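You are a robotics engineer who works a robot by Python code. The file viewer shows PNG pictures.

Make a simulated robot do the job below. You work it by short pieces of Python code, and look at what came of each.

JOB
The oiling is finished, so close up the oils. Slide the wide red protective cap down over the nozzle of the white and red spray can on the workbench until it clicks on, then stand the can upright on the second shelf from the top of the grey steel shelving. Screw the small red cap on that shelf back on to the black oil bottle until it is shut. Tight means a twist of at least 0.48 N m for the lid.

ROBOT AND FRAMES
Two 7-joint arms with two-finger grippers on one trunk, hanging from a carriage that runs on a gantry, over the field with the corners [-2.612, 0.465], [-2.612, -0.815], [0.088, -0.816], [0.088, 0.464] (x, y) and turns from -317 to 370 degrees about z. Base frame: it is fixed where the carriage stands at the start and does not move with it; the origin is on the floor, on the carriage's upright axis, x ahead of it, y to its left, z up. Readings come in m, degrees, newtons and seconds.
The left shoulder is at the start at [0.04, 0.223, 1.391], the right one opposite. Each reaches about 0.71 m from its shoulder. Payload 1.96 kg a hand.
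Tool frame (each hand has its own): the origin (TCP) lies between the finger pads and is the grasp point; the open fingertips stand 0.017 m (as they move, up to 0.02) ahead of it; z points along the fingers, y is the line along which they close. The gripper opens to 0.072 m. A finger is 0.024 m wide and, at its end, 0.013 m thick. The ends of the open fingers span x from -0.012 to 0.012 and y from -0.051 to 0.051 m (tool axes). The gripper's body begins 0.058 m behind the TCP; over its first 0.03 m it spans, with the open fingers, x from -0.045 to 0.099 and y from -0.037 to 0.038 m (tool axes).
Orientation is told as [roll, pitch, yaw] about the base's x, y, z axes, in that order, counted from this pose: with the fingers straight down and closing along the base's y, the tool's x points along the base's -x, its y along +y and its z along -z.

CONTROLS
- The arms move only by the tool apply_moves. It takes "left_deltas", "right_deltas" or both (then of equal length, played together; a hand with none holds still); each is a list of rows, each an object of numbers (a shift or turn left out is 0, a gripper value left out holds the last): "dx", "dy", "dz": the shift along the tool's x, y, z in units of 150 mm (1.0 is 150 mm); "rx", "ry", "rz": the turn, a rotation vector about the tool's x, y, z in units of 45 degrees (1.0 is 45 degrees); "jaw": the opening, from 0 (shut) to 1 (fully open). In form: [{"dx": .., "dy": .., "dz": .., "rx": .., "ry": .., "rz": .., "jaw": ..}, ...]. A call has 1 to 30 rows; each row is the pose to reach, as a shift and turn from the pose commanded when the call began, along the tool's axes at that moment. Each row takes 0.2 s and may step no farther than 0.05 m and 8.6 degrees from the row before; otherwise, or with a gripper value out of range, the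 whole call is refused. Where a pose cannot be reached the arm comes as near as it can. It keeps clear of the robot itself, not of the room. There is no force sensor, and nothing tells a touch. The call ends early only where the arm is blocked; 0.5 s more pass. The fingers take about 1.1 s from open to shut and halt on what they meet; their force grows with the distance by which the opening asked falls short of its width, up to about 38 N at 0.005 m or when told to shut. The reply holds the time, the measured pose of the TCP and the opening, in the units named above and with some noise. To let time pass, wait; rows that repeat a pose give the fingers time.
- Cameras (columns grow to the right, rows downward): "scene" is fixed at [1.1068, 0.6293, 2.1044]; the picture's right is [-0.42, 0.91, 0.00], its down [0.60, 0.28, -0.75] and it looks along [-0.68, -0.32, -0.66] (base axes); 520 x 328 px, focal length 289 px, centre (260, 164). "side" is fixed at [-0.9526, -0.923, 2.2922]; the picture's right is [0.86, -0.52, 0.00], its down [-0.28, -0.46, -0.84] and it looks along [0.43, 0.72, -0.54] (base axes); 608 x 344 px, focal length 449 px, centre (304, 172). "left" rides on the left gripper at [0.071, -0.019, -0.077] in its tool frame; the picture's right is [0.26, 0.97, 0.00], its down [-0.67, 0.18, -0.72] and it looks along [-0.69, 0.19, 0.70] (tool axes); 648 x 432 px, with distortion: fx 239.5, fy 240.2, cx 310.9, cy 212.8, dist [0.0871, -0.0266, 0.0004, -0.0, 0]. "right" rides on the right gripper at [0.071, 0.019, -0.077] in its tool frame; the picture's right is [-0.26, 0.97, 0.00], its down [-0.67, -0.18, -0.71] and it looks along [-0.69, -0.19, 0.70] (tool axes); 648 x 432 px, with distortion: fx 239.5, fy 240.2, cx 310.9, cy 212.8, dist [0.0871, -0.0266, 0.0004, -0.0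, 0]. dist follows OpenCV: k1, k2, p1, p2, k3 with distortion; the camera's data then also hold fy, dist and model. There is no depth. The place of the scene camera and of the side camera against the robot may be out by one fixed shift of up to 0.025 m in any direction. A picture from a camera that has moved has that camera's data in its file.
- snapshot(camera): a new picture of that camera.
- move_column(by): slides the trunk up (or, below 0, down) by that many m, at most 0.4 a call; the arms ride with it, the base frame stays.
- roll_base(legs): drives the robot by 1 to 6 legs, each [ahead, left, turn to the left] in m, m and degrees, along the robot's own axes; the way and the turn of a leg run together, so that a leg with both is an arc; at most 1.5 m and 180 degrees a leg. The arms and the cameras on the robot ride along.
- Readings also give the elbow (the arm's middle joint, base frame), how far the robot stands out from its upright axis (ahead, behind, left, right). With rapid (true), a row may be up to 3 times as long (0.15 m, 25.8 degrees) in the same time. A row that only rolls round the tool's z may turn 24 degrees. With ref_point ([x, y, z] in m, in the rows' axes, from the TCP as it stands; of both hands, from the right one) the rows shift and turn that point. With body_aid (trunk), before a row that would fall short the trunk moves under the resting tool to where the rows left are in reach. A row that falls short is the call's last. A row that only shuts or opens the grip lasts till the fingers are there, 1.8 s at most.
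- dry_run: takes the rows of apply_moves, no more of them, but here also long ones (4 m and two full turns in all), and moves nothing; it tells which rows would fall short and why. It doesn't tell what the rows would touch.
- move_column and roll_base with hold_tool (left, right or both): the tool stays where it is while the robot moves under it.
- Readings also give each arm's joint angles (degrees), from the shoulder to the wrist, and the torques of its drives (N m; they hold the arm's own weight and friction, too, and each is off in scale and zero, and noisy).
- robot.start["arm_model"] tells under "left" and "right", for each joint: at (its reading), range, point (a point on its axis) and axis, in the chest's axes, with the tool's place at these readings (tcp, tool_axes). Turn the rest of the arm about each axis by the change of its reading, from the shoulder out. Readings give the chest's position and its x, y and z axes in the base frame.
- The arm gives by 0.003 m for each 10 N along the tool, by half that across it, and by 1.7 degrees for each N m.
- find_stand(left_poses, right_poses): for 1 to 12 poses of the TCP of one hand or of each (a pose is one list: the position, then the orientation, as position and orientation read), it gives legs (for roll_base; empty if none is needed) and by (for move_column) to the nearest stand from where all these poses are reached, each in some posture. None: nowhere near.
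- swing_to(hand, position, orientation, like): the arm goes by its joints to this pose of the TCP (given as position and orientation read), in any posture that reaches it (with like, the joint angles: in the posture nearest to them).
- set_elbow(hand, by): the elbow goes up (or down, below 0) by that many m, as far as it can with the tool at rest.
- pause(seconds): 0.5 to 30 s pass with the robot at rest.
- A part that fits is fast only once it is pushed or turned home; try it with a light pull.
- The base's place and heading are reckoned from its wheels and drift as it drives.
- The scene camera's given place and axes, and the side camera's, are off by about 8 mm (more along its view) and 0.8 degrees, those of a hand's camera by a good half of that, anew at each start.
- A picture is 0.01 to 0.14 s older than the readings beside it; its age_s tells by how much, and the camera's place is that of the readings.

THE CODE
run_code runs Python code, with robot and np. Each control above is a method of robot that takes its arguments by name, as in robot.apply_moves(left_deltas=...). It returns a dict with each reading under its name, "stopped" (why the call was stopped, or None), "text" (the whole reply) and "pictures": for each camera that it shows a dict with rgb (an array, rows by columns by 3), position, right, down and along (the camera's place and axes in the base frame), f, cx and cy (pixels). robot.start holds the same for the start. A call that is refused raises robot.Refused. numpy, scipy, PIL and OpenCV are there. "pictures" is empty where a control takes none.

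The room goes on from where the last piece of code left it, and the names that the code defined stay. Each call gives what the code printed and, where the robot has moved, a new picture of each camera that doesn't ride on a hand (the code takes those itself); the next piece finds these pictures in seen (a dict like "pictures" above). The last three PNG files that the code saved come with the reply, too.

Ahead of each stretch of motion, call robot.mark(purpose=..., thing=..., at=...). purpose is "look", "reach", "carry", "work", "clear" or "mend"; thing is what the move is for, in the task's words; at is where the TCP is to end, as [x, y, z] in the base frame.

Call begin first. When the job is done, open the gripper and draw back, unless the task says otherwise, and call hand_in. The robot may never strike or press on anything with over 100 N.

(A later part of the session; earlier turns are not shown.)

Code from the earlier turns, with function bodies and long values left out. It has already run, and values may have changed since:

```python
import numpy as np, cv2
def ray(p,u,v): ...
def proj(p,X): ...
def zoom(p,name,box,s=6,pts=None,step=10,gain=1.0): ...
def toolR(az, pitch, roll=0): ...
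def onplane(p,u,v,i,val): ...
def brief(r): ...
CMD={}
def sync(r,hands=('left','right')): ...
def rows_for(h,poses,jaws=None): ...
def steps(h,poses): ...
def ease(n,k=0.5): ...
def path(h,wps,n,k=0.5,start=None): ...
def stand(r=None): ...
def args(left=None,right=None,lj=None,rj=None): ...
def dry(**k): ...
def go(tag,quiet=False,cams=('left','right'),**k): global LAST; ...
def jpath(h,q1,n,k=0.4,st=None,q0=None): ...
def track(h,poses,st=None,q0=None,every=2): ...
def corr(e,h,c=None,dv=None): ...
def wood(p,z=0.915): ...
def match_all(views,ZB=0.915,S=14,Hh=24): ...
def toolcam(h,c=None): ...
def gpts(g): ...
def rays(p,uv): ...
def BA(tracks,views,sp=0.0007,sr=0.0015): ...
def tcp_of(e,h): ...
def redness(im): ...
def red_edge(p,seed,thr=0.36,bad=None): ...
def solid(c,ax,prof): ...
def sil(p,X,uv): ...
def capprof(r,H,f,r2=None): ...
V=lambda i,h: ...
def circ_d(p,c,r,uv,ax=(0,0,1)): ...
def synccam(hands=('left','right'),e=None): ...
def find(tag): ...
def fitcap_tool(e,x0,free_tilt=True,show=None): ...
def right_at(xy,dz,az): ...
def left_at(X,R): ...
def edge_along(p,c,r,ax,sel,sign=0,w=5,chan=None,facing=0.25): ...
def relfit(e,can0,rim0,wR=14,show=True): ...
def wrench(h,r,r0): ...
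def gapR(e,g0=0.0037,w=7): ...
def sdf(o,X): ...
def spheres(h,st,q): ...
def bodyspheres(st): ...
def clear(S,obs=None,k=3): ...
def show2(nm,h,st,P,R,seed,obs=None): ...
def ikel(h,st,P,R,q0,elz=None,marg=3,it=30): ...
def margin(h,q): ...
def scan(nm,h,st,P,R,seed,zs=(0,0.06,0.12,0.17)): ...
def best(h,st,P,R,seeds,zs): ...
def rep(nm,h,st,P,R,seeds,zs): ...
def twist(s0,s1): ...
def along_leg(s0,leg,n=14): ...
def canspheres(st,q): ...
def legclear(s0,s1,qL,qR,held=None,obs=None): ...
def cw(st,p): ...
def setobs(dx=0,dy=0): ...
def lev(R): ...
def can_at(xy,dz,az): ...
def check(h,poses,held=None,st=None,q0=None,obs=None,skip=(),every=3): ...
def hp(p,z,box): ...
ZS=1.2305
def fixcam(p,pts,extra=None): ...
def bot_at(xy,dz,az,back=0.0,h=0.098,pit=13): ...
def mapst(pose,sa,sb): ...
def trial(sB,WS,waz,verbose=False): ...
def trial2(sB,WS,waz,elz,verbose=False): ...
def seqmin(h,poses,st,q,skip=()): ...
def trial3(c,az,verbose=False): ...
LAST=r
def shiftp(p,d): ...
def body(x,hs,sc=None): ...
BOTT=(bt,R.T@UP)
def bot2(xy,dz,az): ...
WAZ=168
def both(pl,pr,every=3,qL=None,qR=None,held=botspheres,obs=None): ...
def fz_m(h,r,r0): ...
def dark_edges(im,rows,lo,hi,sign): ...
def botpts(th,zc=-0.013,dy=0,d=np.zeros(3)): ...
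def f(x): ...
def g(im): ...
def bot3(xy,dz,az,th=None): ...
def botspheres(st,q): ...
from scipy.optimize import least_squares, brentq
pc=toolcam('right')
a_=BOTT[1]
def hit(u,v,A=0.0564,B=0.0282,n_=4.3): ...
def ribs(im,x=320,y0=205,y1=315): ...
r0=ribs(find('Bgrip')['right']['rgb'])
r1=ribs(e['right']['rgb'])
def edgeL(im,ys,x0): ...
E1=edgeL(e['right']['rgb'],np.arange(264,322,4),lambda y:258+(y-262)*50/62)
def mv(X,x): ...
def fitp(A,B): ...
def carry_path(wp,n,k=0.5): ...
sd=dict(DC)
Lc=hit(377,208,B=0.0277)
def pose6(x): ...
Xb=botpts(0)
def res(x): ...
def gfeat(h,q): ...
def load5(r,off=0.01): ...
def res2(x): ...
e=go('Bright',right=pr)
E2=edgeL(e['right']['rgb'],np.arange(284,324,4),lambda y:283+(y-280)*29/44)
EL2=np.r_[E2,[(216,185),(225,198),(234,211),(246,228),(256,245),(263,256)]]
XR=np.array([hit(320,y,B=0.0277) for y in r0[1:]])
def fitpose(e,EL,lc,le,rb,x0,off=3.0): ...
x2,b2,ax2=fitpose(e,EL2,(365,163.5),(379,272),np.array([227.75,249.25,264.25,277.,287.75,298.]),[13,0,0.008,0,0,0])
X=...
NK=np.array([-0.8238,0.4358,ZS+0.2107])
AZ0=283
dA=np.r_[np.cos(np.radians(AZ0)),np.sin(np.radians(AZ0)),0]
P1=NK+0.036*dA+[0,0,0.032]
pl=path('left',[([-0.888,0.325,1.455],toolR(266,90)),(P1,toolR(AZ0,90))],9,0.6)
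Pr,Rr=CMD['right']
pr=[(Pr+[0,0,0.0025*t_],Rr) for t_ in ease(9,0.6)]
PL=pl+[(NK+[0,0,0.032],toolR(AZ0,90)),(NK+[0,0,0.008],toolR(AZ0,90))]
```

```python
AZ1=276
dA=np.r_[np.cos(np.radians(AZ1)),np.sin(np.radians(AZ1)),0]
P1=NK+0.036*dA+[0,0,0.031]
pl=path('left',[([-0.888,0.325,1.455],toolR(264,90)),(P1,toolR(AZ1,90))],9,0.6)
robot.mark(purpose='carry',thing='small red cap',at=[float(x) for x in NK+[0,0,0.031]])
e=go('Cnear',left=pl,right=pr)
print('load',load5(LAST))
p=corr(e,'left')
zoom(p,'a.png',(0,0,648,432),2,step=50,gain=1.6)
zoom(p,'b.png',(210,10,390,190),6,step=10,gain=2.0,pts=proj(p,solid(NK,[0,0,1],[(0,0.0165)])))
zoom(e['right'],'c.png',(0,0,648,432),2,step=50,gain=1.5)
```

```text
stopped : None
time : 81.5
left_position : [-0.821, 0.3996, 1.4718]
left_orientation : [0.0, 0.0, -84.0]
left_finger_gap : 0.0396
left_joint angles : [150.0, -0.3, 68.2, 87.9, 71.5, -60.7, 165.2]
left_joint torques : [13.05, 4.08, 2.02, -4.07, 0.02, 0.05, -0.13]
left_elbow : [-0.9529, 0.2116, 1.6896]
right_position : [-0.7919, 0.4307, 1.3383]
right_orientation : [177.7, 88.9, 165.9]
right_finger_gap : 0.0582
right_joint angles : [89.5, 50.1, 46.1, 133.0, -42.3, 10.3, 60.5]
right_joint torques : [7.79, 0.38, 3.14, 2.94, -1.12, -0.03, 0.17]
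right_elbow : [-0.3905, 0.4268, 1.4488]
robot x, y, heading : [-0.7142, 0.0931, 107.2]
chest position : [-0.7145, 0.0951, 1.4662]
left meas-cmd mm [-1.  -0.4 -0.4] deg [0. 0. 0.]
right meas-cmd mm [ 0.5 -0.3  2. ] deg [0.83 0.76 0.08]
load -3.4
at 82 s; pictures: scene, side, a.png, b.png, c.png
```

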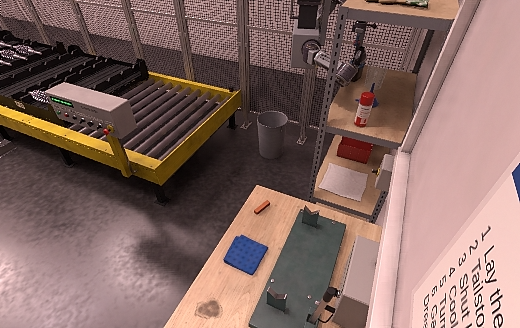

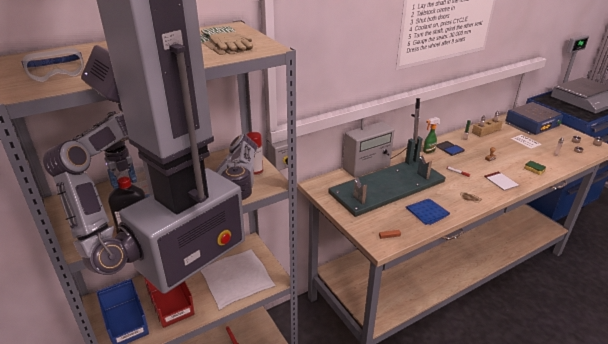

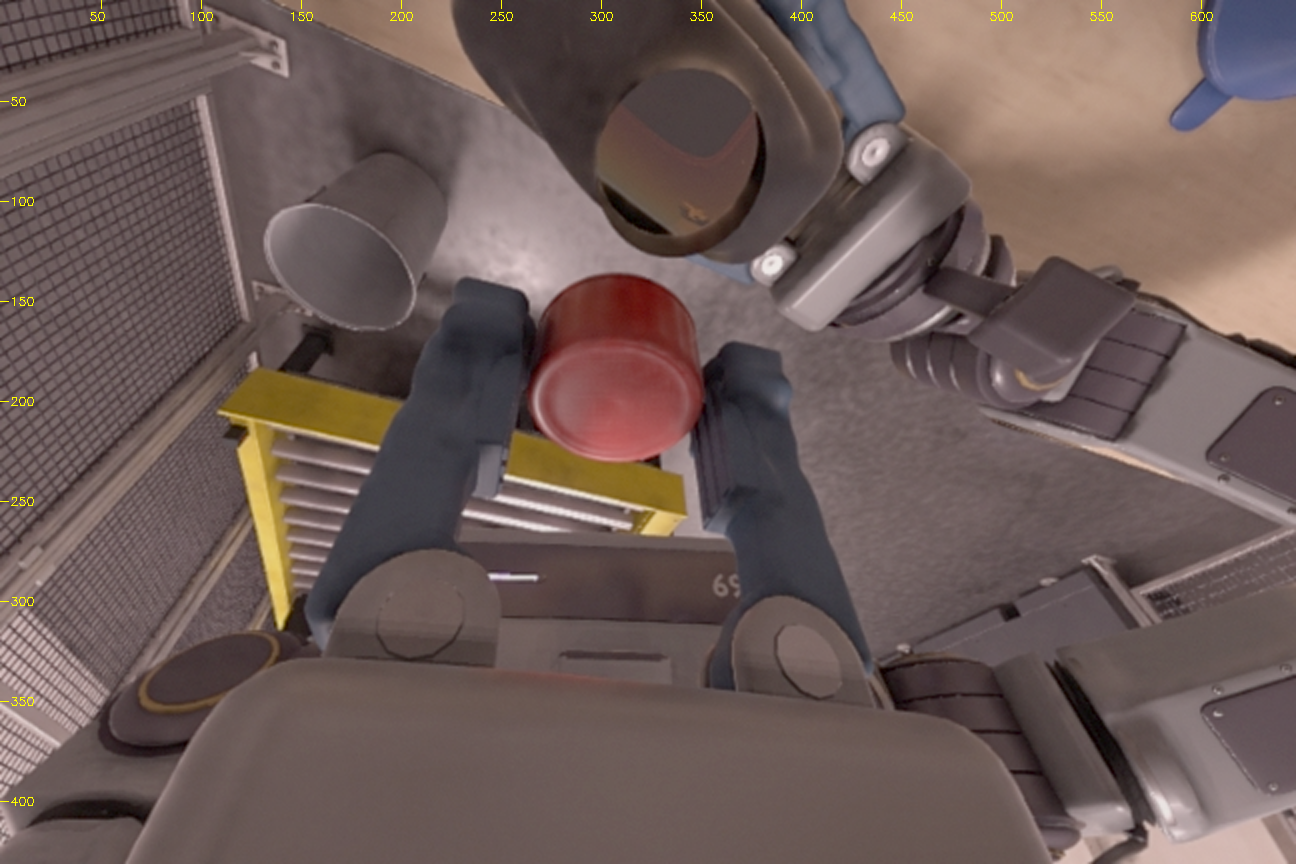

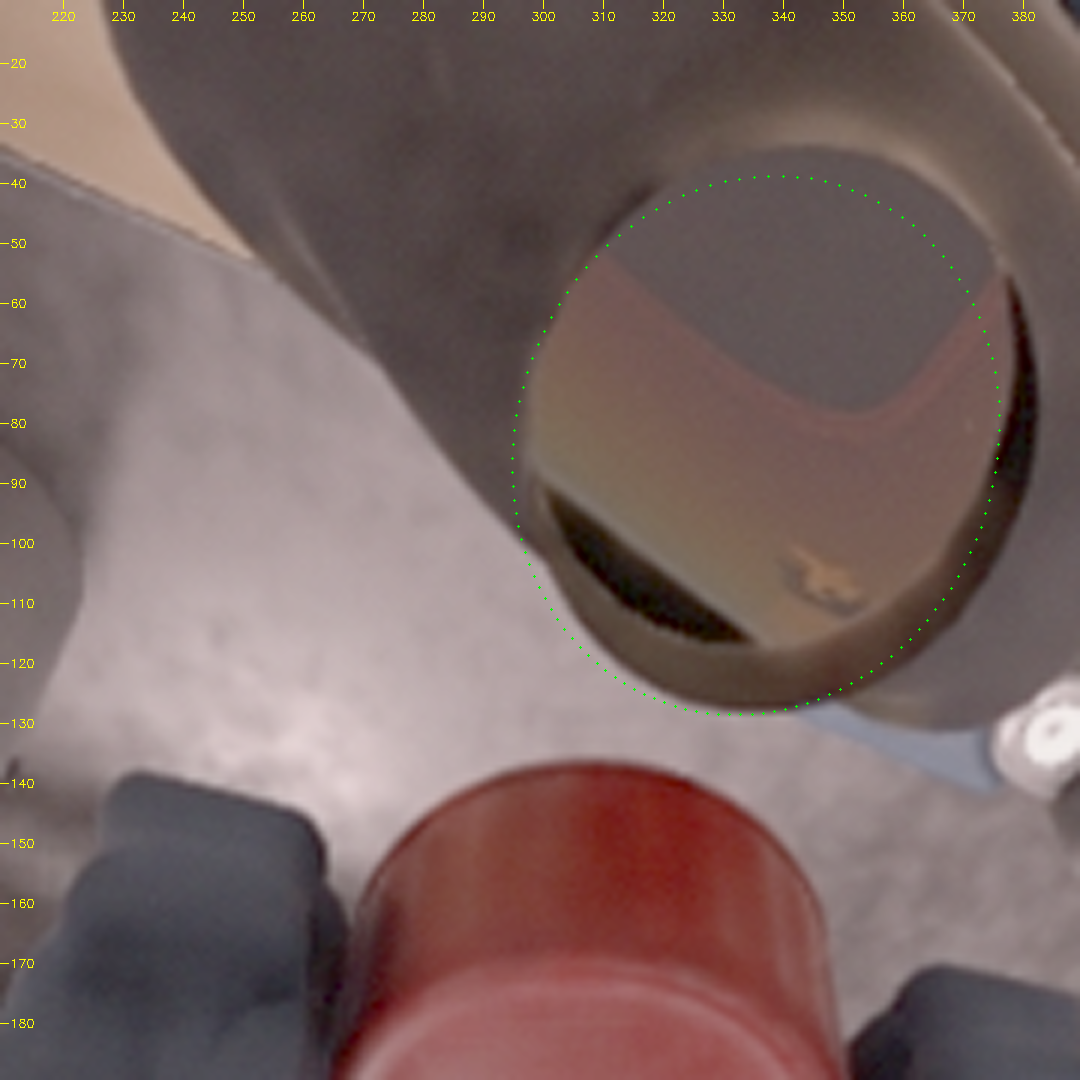

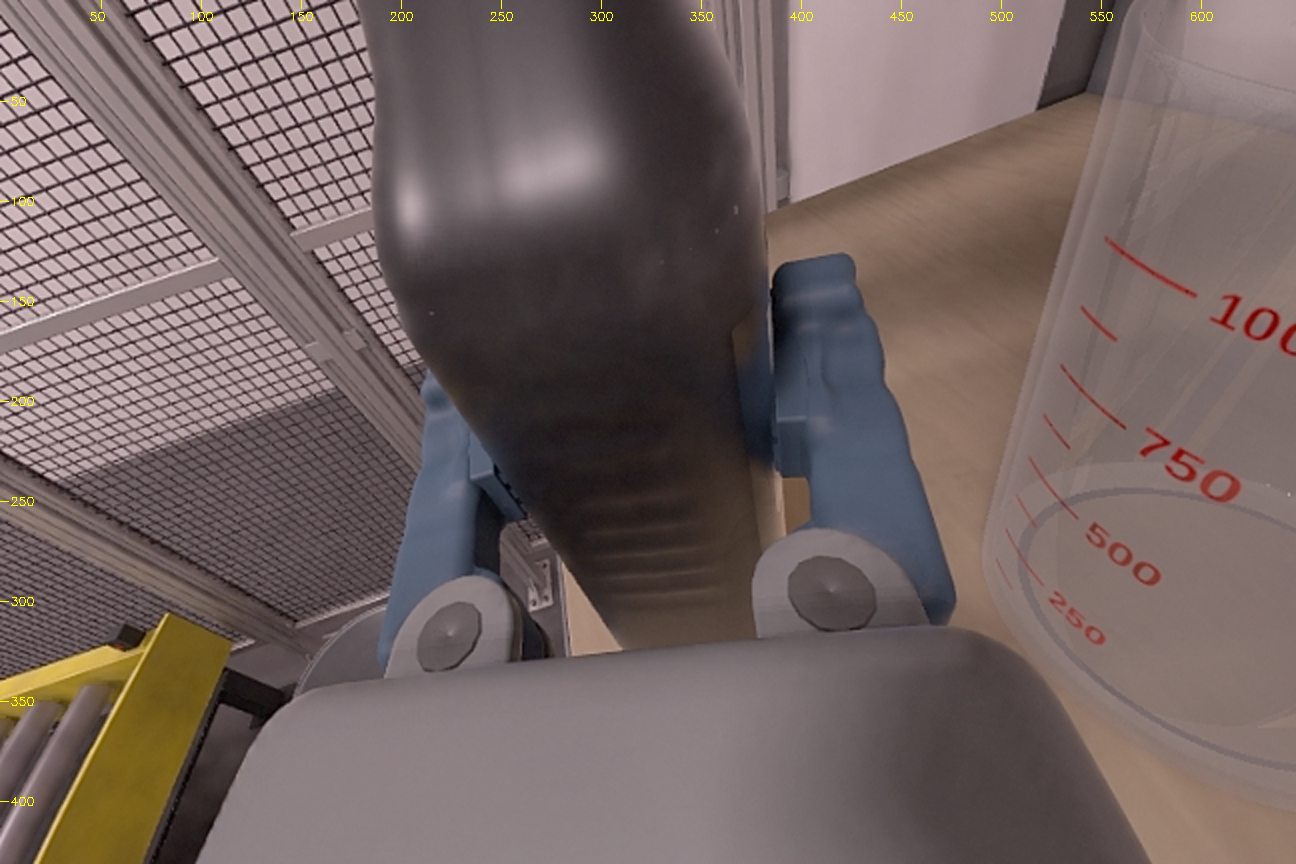

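```python
uv=[(325,36),(343,33.5),(360,38),(372,47),(378,56),(382,70),(382.3,82),(379,97),(370,112),(360,121),(346,127),(333,127.5),(320,124.5),(310,117),(302,106),(298,93),(297.5,80),(300,67),(305,56),(313,45)]
pcl=toolcam('left')
def ringfit(p,uv,z):
    Q=[]
    for u,v in uv:
        o,d=ray(p,u,v);Q.append((o+d*(z-o[2])/d[2])[:2])
    Q=np.array(Q);s=least_squares(lambda x:np.linalg.norm(Q-x[:2],axis=1)-x[2],np.r_[Q.mean(0),0.016]);return s.x,s.fun
for z in (0.028,0.031,0.034):
    x,f=ringfit(pcl,uv,z);print(z,x.round(4),(f*1000).round(1))
print(tcp_of(e,'left'))
zoom(p,'b.png',(250,120,370,245),8,step=10,gain=1.3,pts=proj(pcl,solid(np.array([0.0002,-0.0003,0.024]),[0,0,-1],[(0,0.019),(0.0225,0.0185)])))
```

```text
0.028 [0.0399 0.0022 0.0166] [ 0.4 -0.2 -0.4 -0.3 -0.2 -0.1 -0.   0.2  0.3  0.3  0.1 -0.3 -0.1 -0.2
 -0.1 -0.1 -0.   0.1  0.2  0.4]
0.031 [0.0391 0.0028 0.0171] [ 0.5 -0.2 -0.4 -0.3 -0.2 -0.1 -0.   0.2  0.3  0.3  0.1 -0.3 -0.1 -0.2
 -0.1 -0.1 -0.   0.1  0.2  0.4]
0.034 [0.0382 0.0034 0.0176] [ 0.5 -0.2 -0.4 -0.3 -0.2 -0.1 -0.   0.2  0.3  0.3  0.1 -0.3 -0.1 -0.2
 -0.1 -0.1 -0.   0.1  0.2  0.4]
(array([-0.8214068 ,  0.39831073,  1.47287164]), array([[-1.02703347e-01,  9.94707312e-01, -3.06379117e-03],
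       [ 9.94711930e-01,  1.02701466e-01, -7.65463457e-04],
       [-4.46756253e-04, -3.12620528e-03, -9.99995014e-01]]))
at 82 s; pictures: b.png
```

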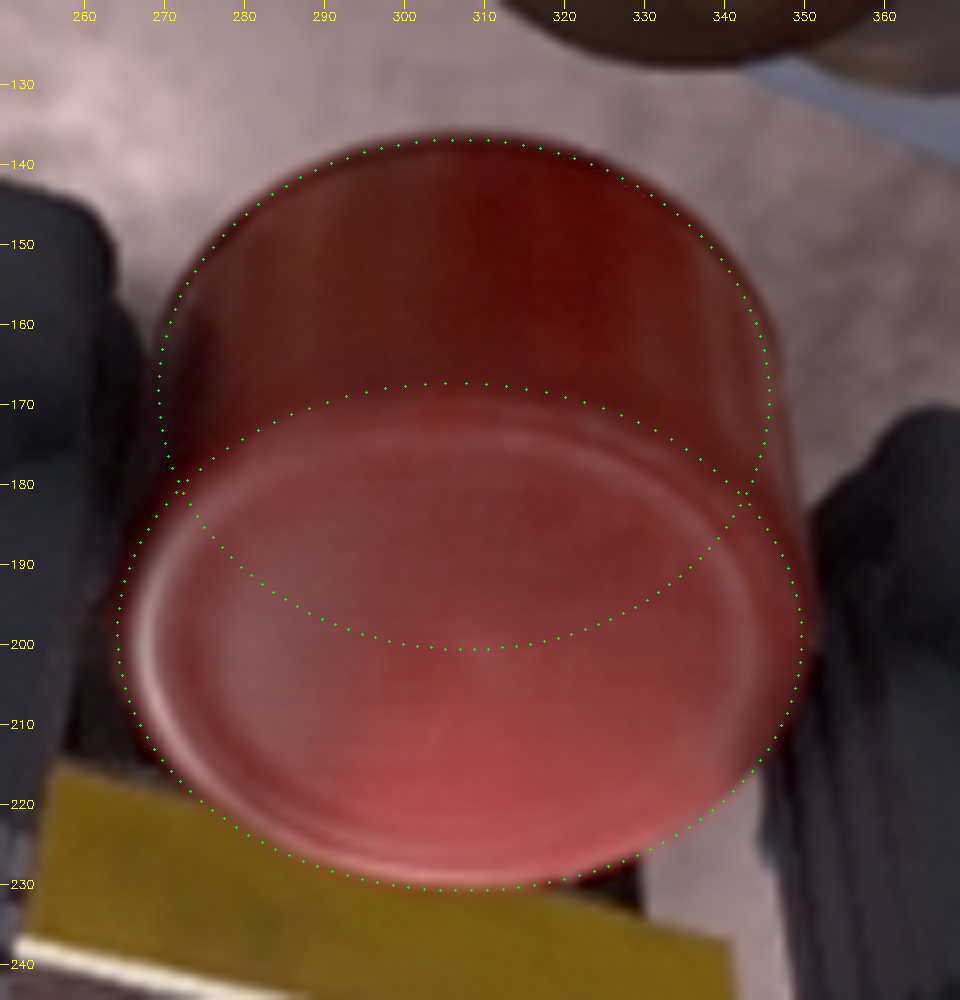

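```python
Pl,Rl=CMD['left']
P2=Pl+Rl@np.array([0.039,0.0027,0.0])
AZ2=281
pl=path('left',[(P2,toolR(AZ2,90))],4,0.6)
robot.mark(purpose='carry',thing='small red cap',at=[float(x) for x in P2])
e=go('Cover',left=pl)
print(LAST["left joints allow a turn about the tool's z of"])
p=corr(e,'left')
zoom(p,'a.png',(0,0,648,432),2,step=50,gain=1.6)
zoom(p,'b.png',(240,90,380,240),7,step=10,gain=2.2,pts=proj(pcl,solid(np.array([0.0004,-0.0001,0.030]),[0,0,1],[(0,0.0169)])))
```

```text
stopped : None
time : 82.8
left_position : [-0.8231, 0.4357, 1.4753]
left_orientation : [0.4, -0.8, -79.1]
left_finger_gap : 0.0396
left_joint angles : [148.7, -8.5, 58.8, 73.9, 70.9, -67.2, 160.9]
left_joint torques : [11.2, 4.82, -0.45, -5.78, -0.78, 2.84, -0.06]
left_elbow : [-0.9254, 0.223, 1.6766]
right_position : [-0.7917, 0.4369, 1.339]
right_orientation : [-105.7, 87.5, -119.0]
right_finger_gap : 0.0604
right_joint angles : [89.2, 50.2, 46.4, 132.9, -42.6, 11.9, 62.8]
right_joint torques : [7.19, -5.86, 3.14, 10.82, 1.04, -2.46, -0.86]
right_elbow : [-0.3892, 0.4276, 1.4487]
robot x, y, heading : [-0.7141, 0.0931, 107.1]
chest position : [-0.7142, 0.0954, 1.4662]
left meas-cmd mm [-1.7 -3.4  3.1] deg [-0.71 -0.54 -0.1 ]
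right meas-cmd mm [0.7 5.9 2.7] deg [-1.65  0.88 -1.41]
[230.0, -20.0]
at 83 s; pictures: scene, side, a.png, b.png
```

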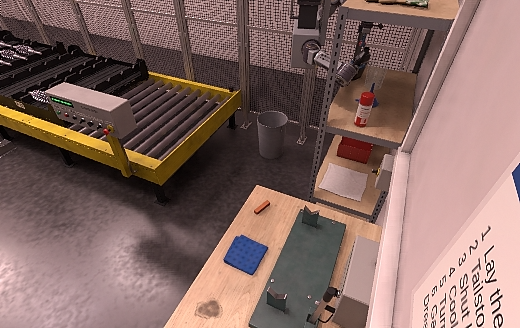

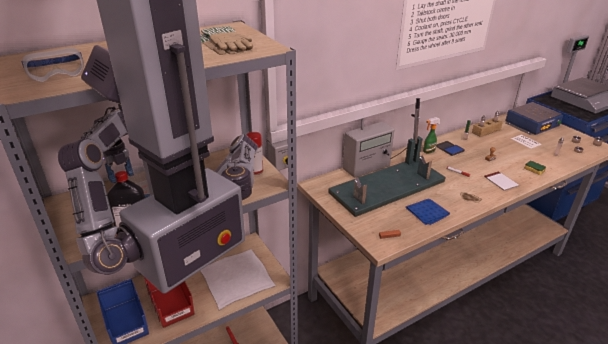

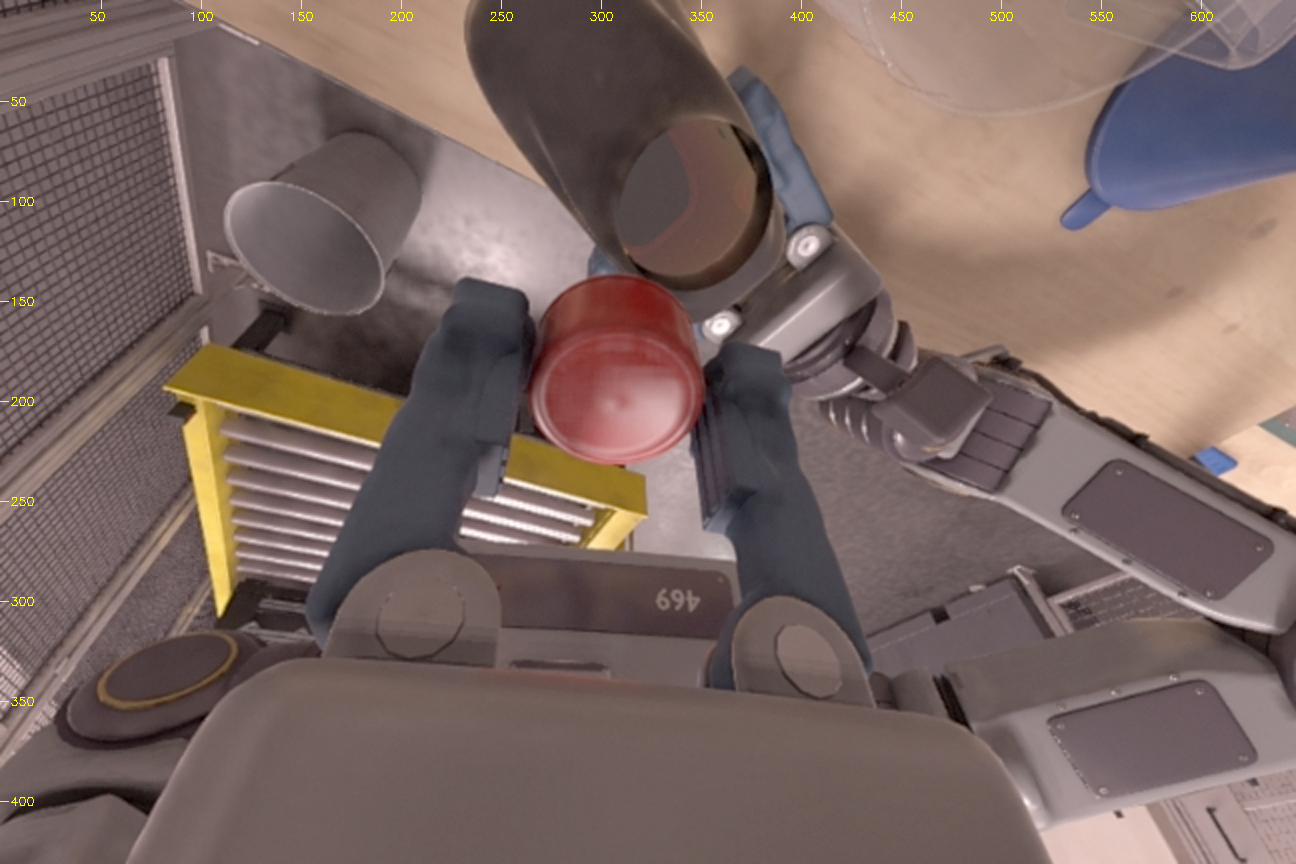

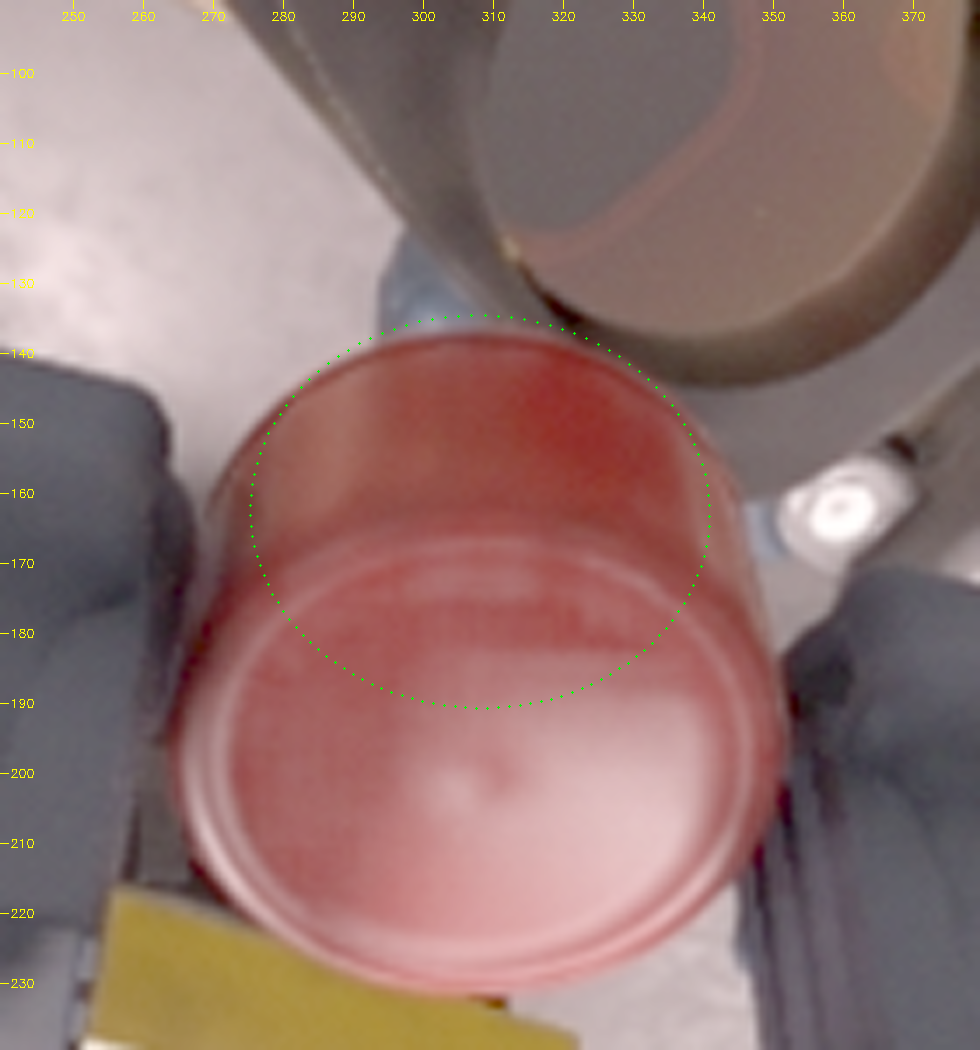

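```python
zoom(p,'a.png',(290,40,400,160),9,step=10,gain=2.2)
zoom(e['right'],'c.png',(0,0,648,432),2,step=50,gain=1.5)
sd['rgb']=robot.snapshot(camera='side')['pictures']['side']['rgb']
zoom(sd,'b.png',(88,150,160,244),11,step=5,gain=1.5)
print(wrench('left',LAST,find('Cnear')['r']));print(wrench('right',LAST,find('Cnear')['r']))
```

```text
(array([-2.9, 13.4, -7.2]), array([ 0.85, -0.45,  0.08]), array([-1.85,  0.74, -2.47, -1.71, -0.8 ,  2.79,  0.07]))
(array([ -3.1, -25. ,   6.3]), array([ 0.71, -1.39, -1.5 ]), array([-0.6 , -6.24,  0.  ,  7.88,  2.16, -2.43, -1.03]))
at 83 s; pictures: a.png, c.png, b.png
```

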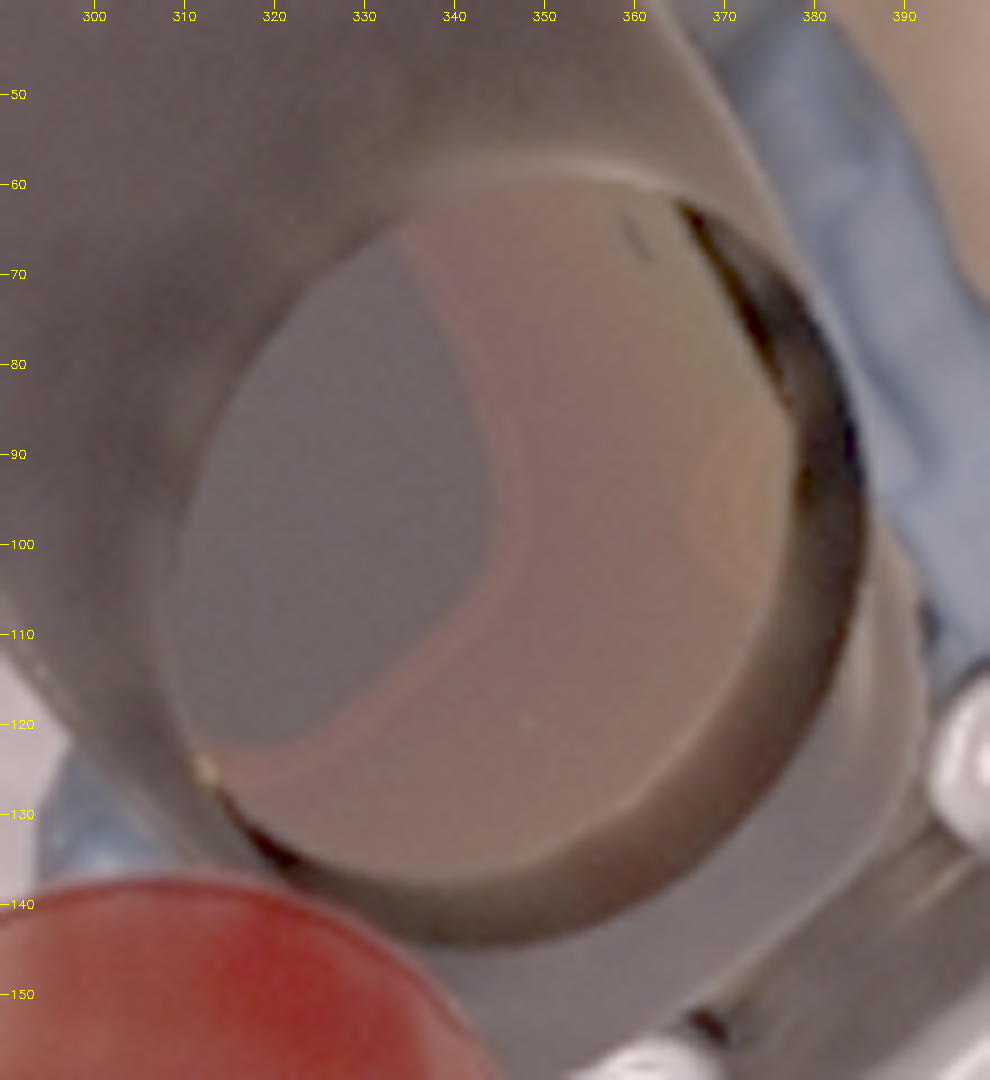

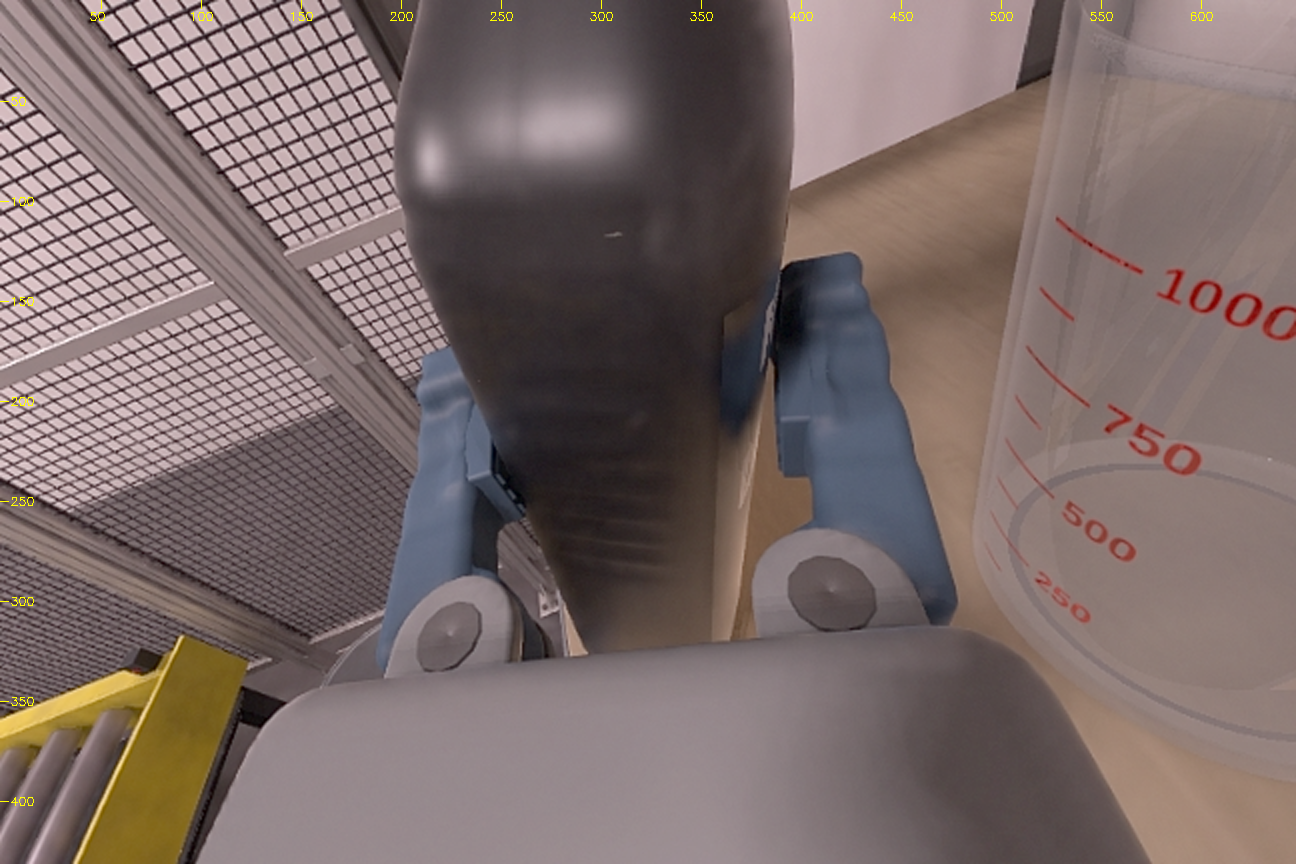

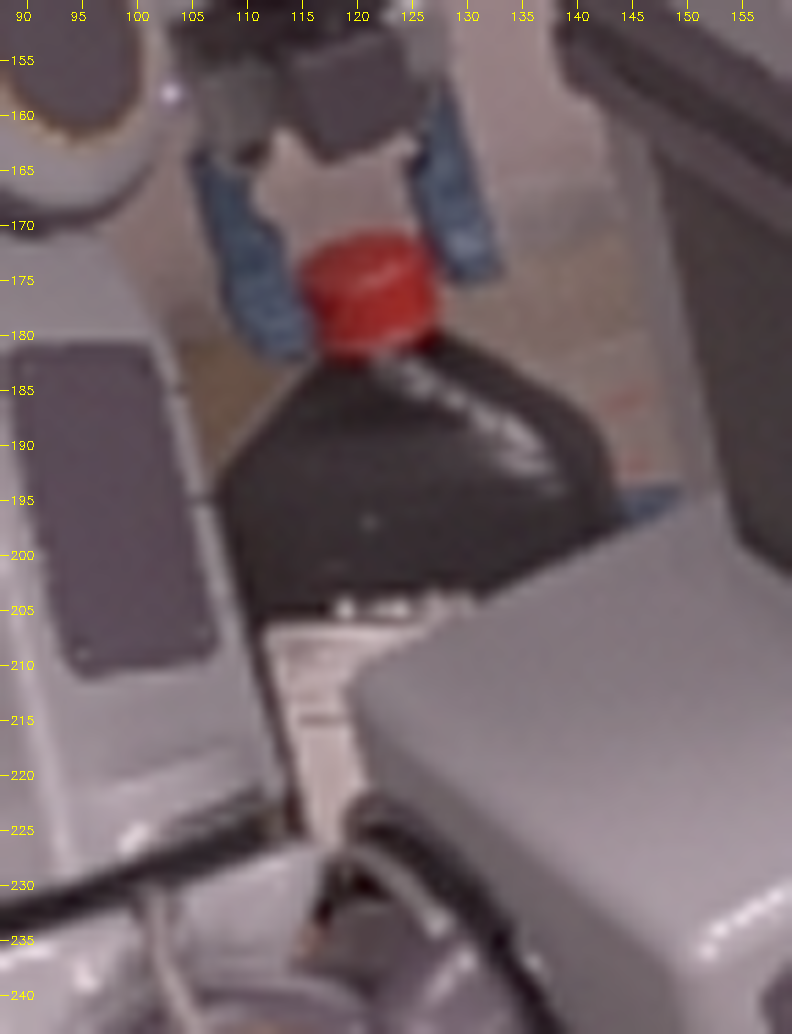

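```python
uv2=[(340,61),(352,59),(365,61.7),(374,68),(381,78),(385,90),(385.3,100),(382,113),(375,126),(366,136),(355,142.5),(343,144.8),(333,143.5),(322,137.5),(314,127.5),(309,116),(308.5,103),(312,88),(318,77),(328,67)]
def ring3(p,uv,r,x0):
    def res(x):
        n=np.array([x[3],x[4],-1.]);n/=np.linalg.norm(n);out=[]
        for u,v in uv:
            o,d=ray(p,u,v);X=o+d*((x[:3]-o)@n)/(d@n);out.append(np.linalg.norm(X-x[:3])-r)
        return np.array(out)*1000
    s=least_squares(res,x0,x_scale=[.001,.001,.001,.02,.02]);return s.x.round(4),np.abs(s.fun).max().round(2)
for r_ in (0.0155,0.016,0.0165,0.017):
    print(r_,'before',ring3(pcl,uv,r_,[0.039,0.002,0.03,0,0]),'now',ring3(pcl,uv2,r_,[0.028,0.012,0.028,0.14,0.05]))
def capfit(e,x0=None,r=0.0193,H=0.0225):
    p=e['left'];E=red_edge(p,(308,155),thr=0.30)
    E=E[(np.abs(E[:,3])>0.45)]
    def res(x):
        ax=np.array([x[3],x[4],-1.]);return np.r_[sil(pcl,solid(x[:3],ax,capprof(r,H,0.002)),E[:,:2])]
    s=least_squares(res,[0,0,0.024,0,0] if x0 is None else x0,x_scale=[.001,.001,.001,.02,.02],loss='soft_l1',f_scale=0.4);return s.x.round(4),np.std(s.fun).round(2),len(E)
for t_ in ('Blift2','Cnear'): print(t_,capfit(find(t_)))
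top0=[(268,198),(275,182),(290,174),(306,172.5),(325,176),(338,185),(344,200),(341,214),(329,224.5),(307,229),(285,225),(272,214)]
top1=[(267.5,200),(273,182),(289,169.5),(308,166.5),(328,170),(341,181),(346,197),(342,213),(329,225),(307,229.5),(285,225),(272,214)]
print(ring3(pcl,top0,0.0165,[0,0,0.0015,0,0]),ring3(pcl,top1,0.0165,[0,0,0.0015,0.1,0]))
```

```text
0.0155 before (array([ 0.0418,  0.0008,  0.0214, -0.0213, -0.0994]), np.float64(0.27)) now (array([0.0352, 0.0068, 0.0243, 0.2005, 0.0464]), np.float64(0.2))
0.016 before (array([ 0.0409,  0.0013,  0.0245, -0.0213, -0.0994]), np.float64(0.28)) now (array([0.0341, 0.0076, 0.0275, 0.2005, 0.0464]), np.float64(0.2))
0.0165 before (array([ 0.04  ,  0.0019,  0.0276, -0.0213, -0.0994]), np.float64(0.29)) now (array([0.033 , 0.0084, 0.0307, 0.2005, 0.0464]), np.float64(0.21))
0.017 before (array([ 0.0391,  0.0025,  0.0307, -0.0213, -0.0994]), np.float64(0.3)) now (array([0.0319, 0.0092, 0.0339, 0.2005, 0.0464]), np.float64(0.22))
Blift2 (array([ 0.0007, -0.0004,  0.024 , -0.0311,  0.0358]), np.float64(0.41), 160)
Cnear (array([ 0.0006, -0.0005,  0.0235,  0.0232,  0.0628]), np.float64(1.86), 214)
(array([ 0.001 , -0.001 , -0.    ,  0.0031, -0.0151]), np.float64(0.35)) (array([ 0.0036, -0.0011, -0.0012,  0.0983,  0.0046]), np.float64(0.33))
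at 83 s; pictures: none, as the robot has not moved
```

```python
Pb=Pl+Rl@np.array([-0.001,0.0015,0.0])
pl=path('left',[(Pl+Rl@np.array([0.006,0.0015,0]),toolR(277,90)),(Pb+[0,0,0.010],toolR(277,90))],7,0.6)
for a,_ in pl: print((Rl.T@(a-Pl)).round(4))
robot.mark(purpose='mend',thing='small red cap',at=[float(x) for x in pl[-1][0]])
e=go('Cback',left=pl)
print('load',load5(LAST))
p=corr(e,'left')
zoom(p,'a.png',(0,0,648,432),2,step=50,gain=1.6)
zoom(p,'b.png',(250,15,400,240),5,step=10,gain=2.0)
zoom(e['right'],'c.png',(0,0,648,432),2,step=50,gain=1.5)
```

```text
[ 0.034   0.0025 -0.    ]
[ 0.0266  0.0021 -0.    ]
[ 0.0182  0.0018 -0.    ]
[ 0.0106  0.0016 -0.    ]
[ 0.0047  0.0015 -0.0004]
[ 0.0009  0.0015 -0.0057]
[-0.001   0.0015 -0.01  ]
stopped : None
time : 84.6
left_position : [-0.8187, 0.3975, 1.4829]
left_orientation : [0.2, -0.2, -82.8]
left_finger_gap : 0.0396
left_joint angles : [151.1, -1.4, 67.5, 85.1, 73.1, -63.1, 163.8]
left_joint torques : [12.97, 4.31, 1.95, -3.97, 0.12, -0.03, -0.08]
left_elbow : [-0.9469, 0.205, 1.6904]
right_position : [-0.7926, 0.4307, 1.3378]
right_orientation : [-145.5, 89.5, -157.2]
right_finger_gap : 0.0596
right_joint angles : [89.6, 50.2, 45.9, 133.2, -41.9, 10.8, 60.8]
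right_joint torques : [9.58, -0.18, 5.16, 4.16, -2.65, -0.47, 0.02]
right_elbow : [-0.3875, 0.4281, 1.4463]
robot x, y, heading : [-0.7141, 0.0931, 107.1]
chest position : [-0.7142, 0.0948, 1.4662]
left meas-cmd mm [-0.3 -1.7  0.7] deg [-0.17 -0.22  0.2 ]
right meas-cmd mm [-0.2 -0.3  1.5] deg [0.37 0.16 0.19]
load 3.7
at 85 s; pictures: scene, side, a.png, b.png, c.png
```

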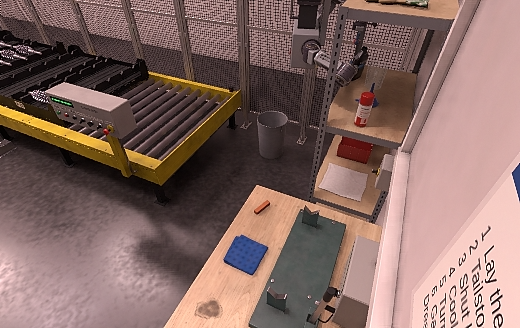

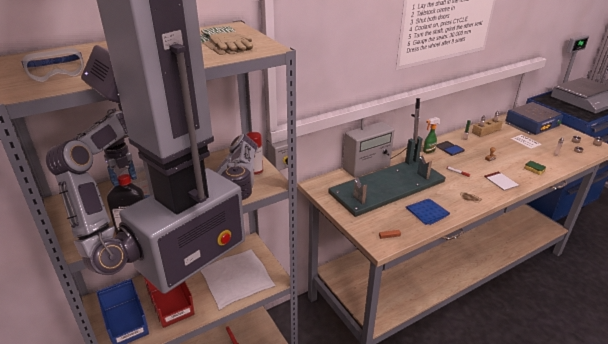

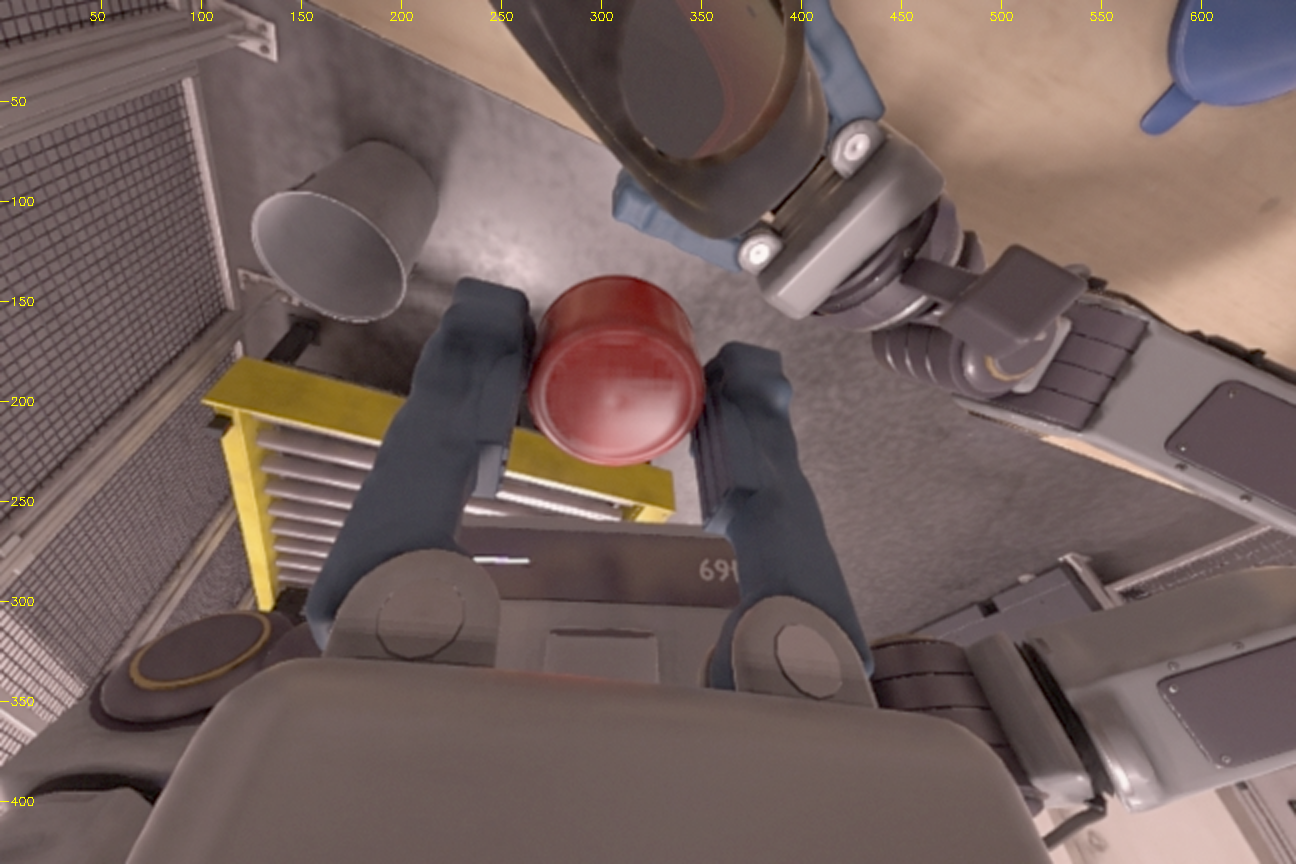

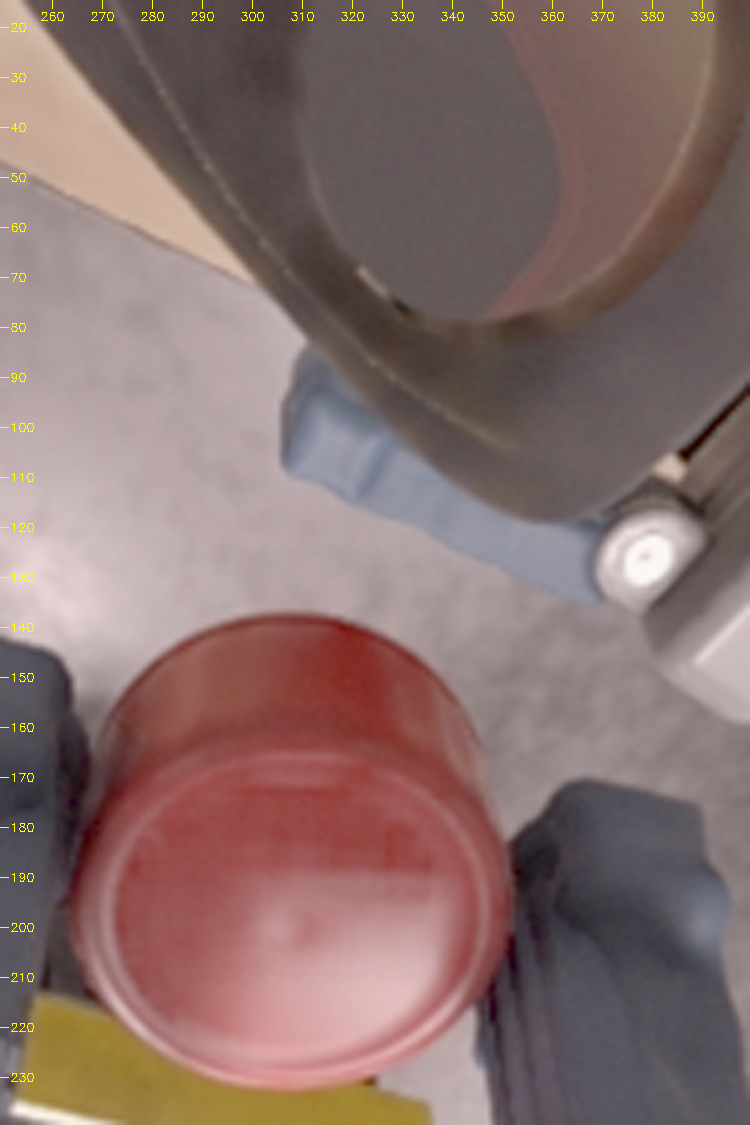

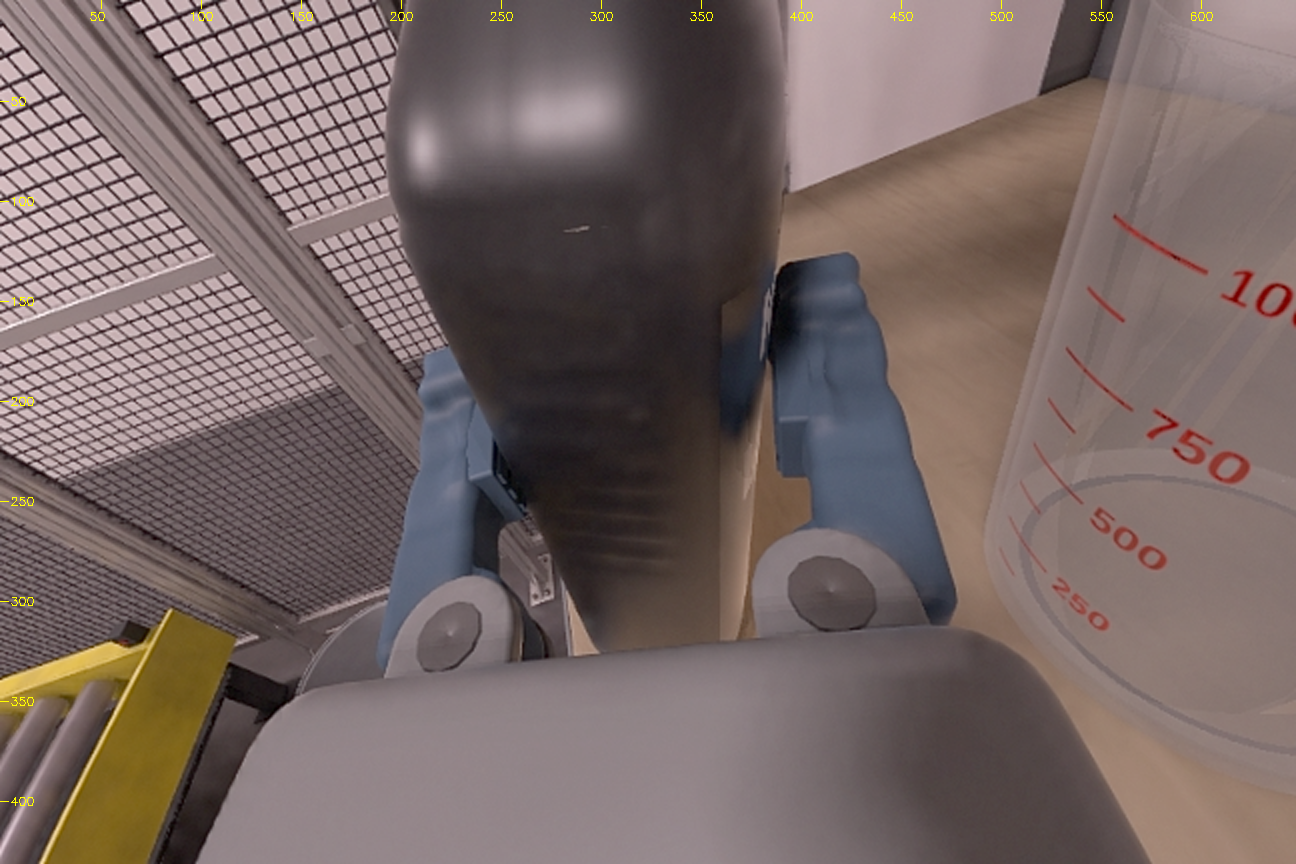

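```python
zoom(e['right'],'a.png',(170,0,420,340),4,step=20,gain=2.0)
sd['rgb']=robot.snapshot(camera='side')['pictures']['side']['rgb']
zoom(sd,'b.png',(88,150,160,244),11,step=5,gain=1.5)
zoom(p,'c.png',(220,0,460,140),6,step=10,gain=2.2)
print(capfit(e,[0,0,0.024,0.15,0]))
top2=[(268,200),(273,181),(289,168),(308,165),(328,169),(341,180),(346,197),(342,214),(329,226),(307,230.5),(285,226),(272,214)]
print(ring3(pcl,top2,0.0165,[0,0,0.0015,0.1,0]))
```

```text
(array([-0.0023, -0.0003,  0.0267,  0.0992,  0.0468]), np.float64(8.78), 327)
(array([ 0.0036, -0.0011, -0.0011,  0.155 , -0.0176]), np.float64(0.4))
at 85 s; pictures: a.png, b.png, c.png
```

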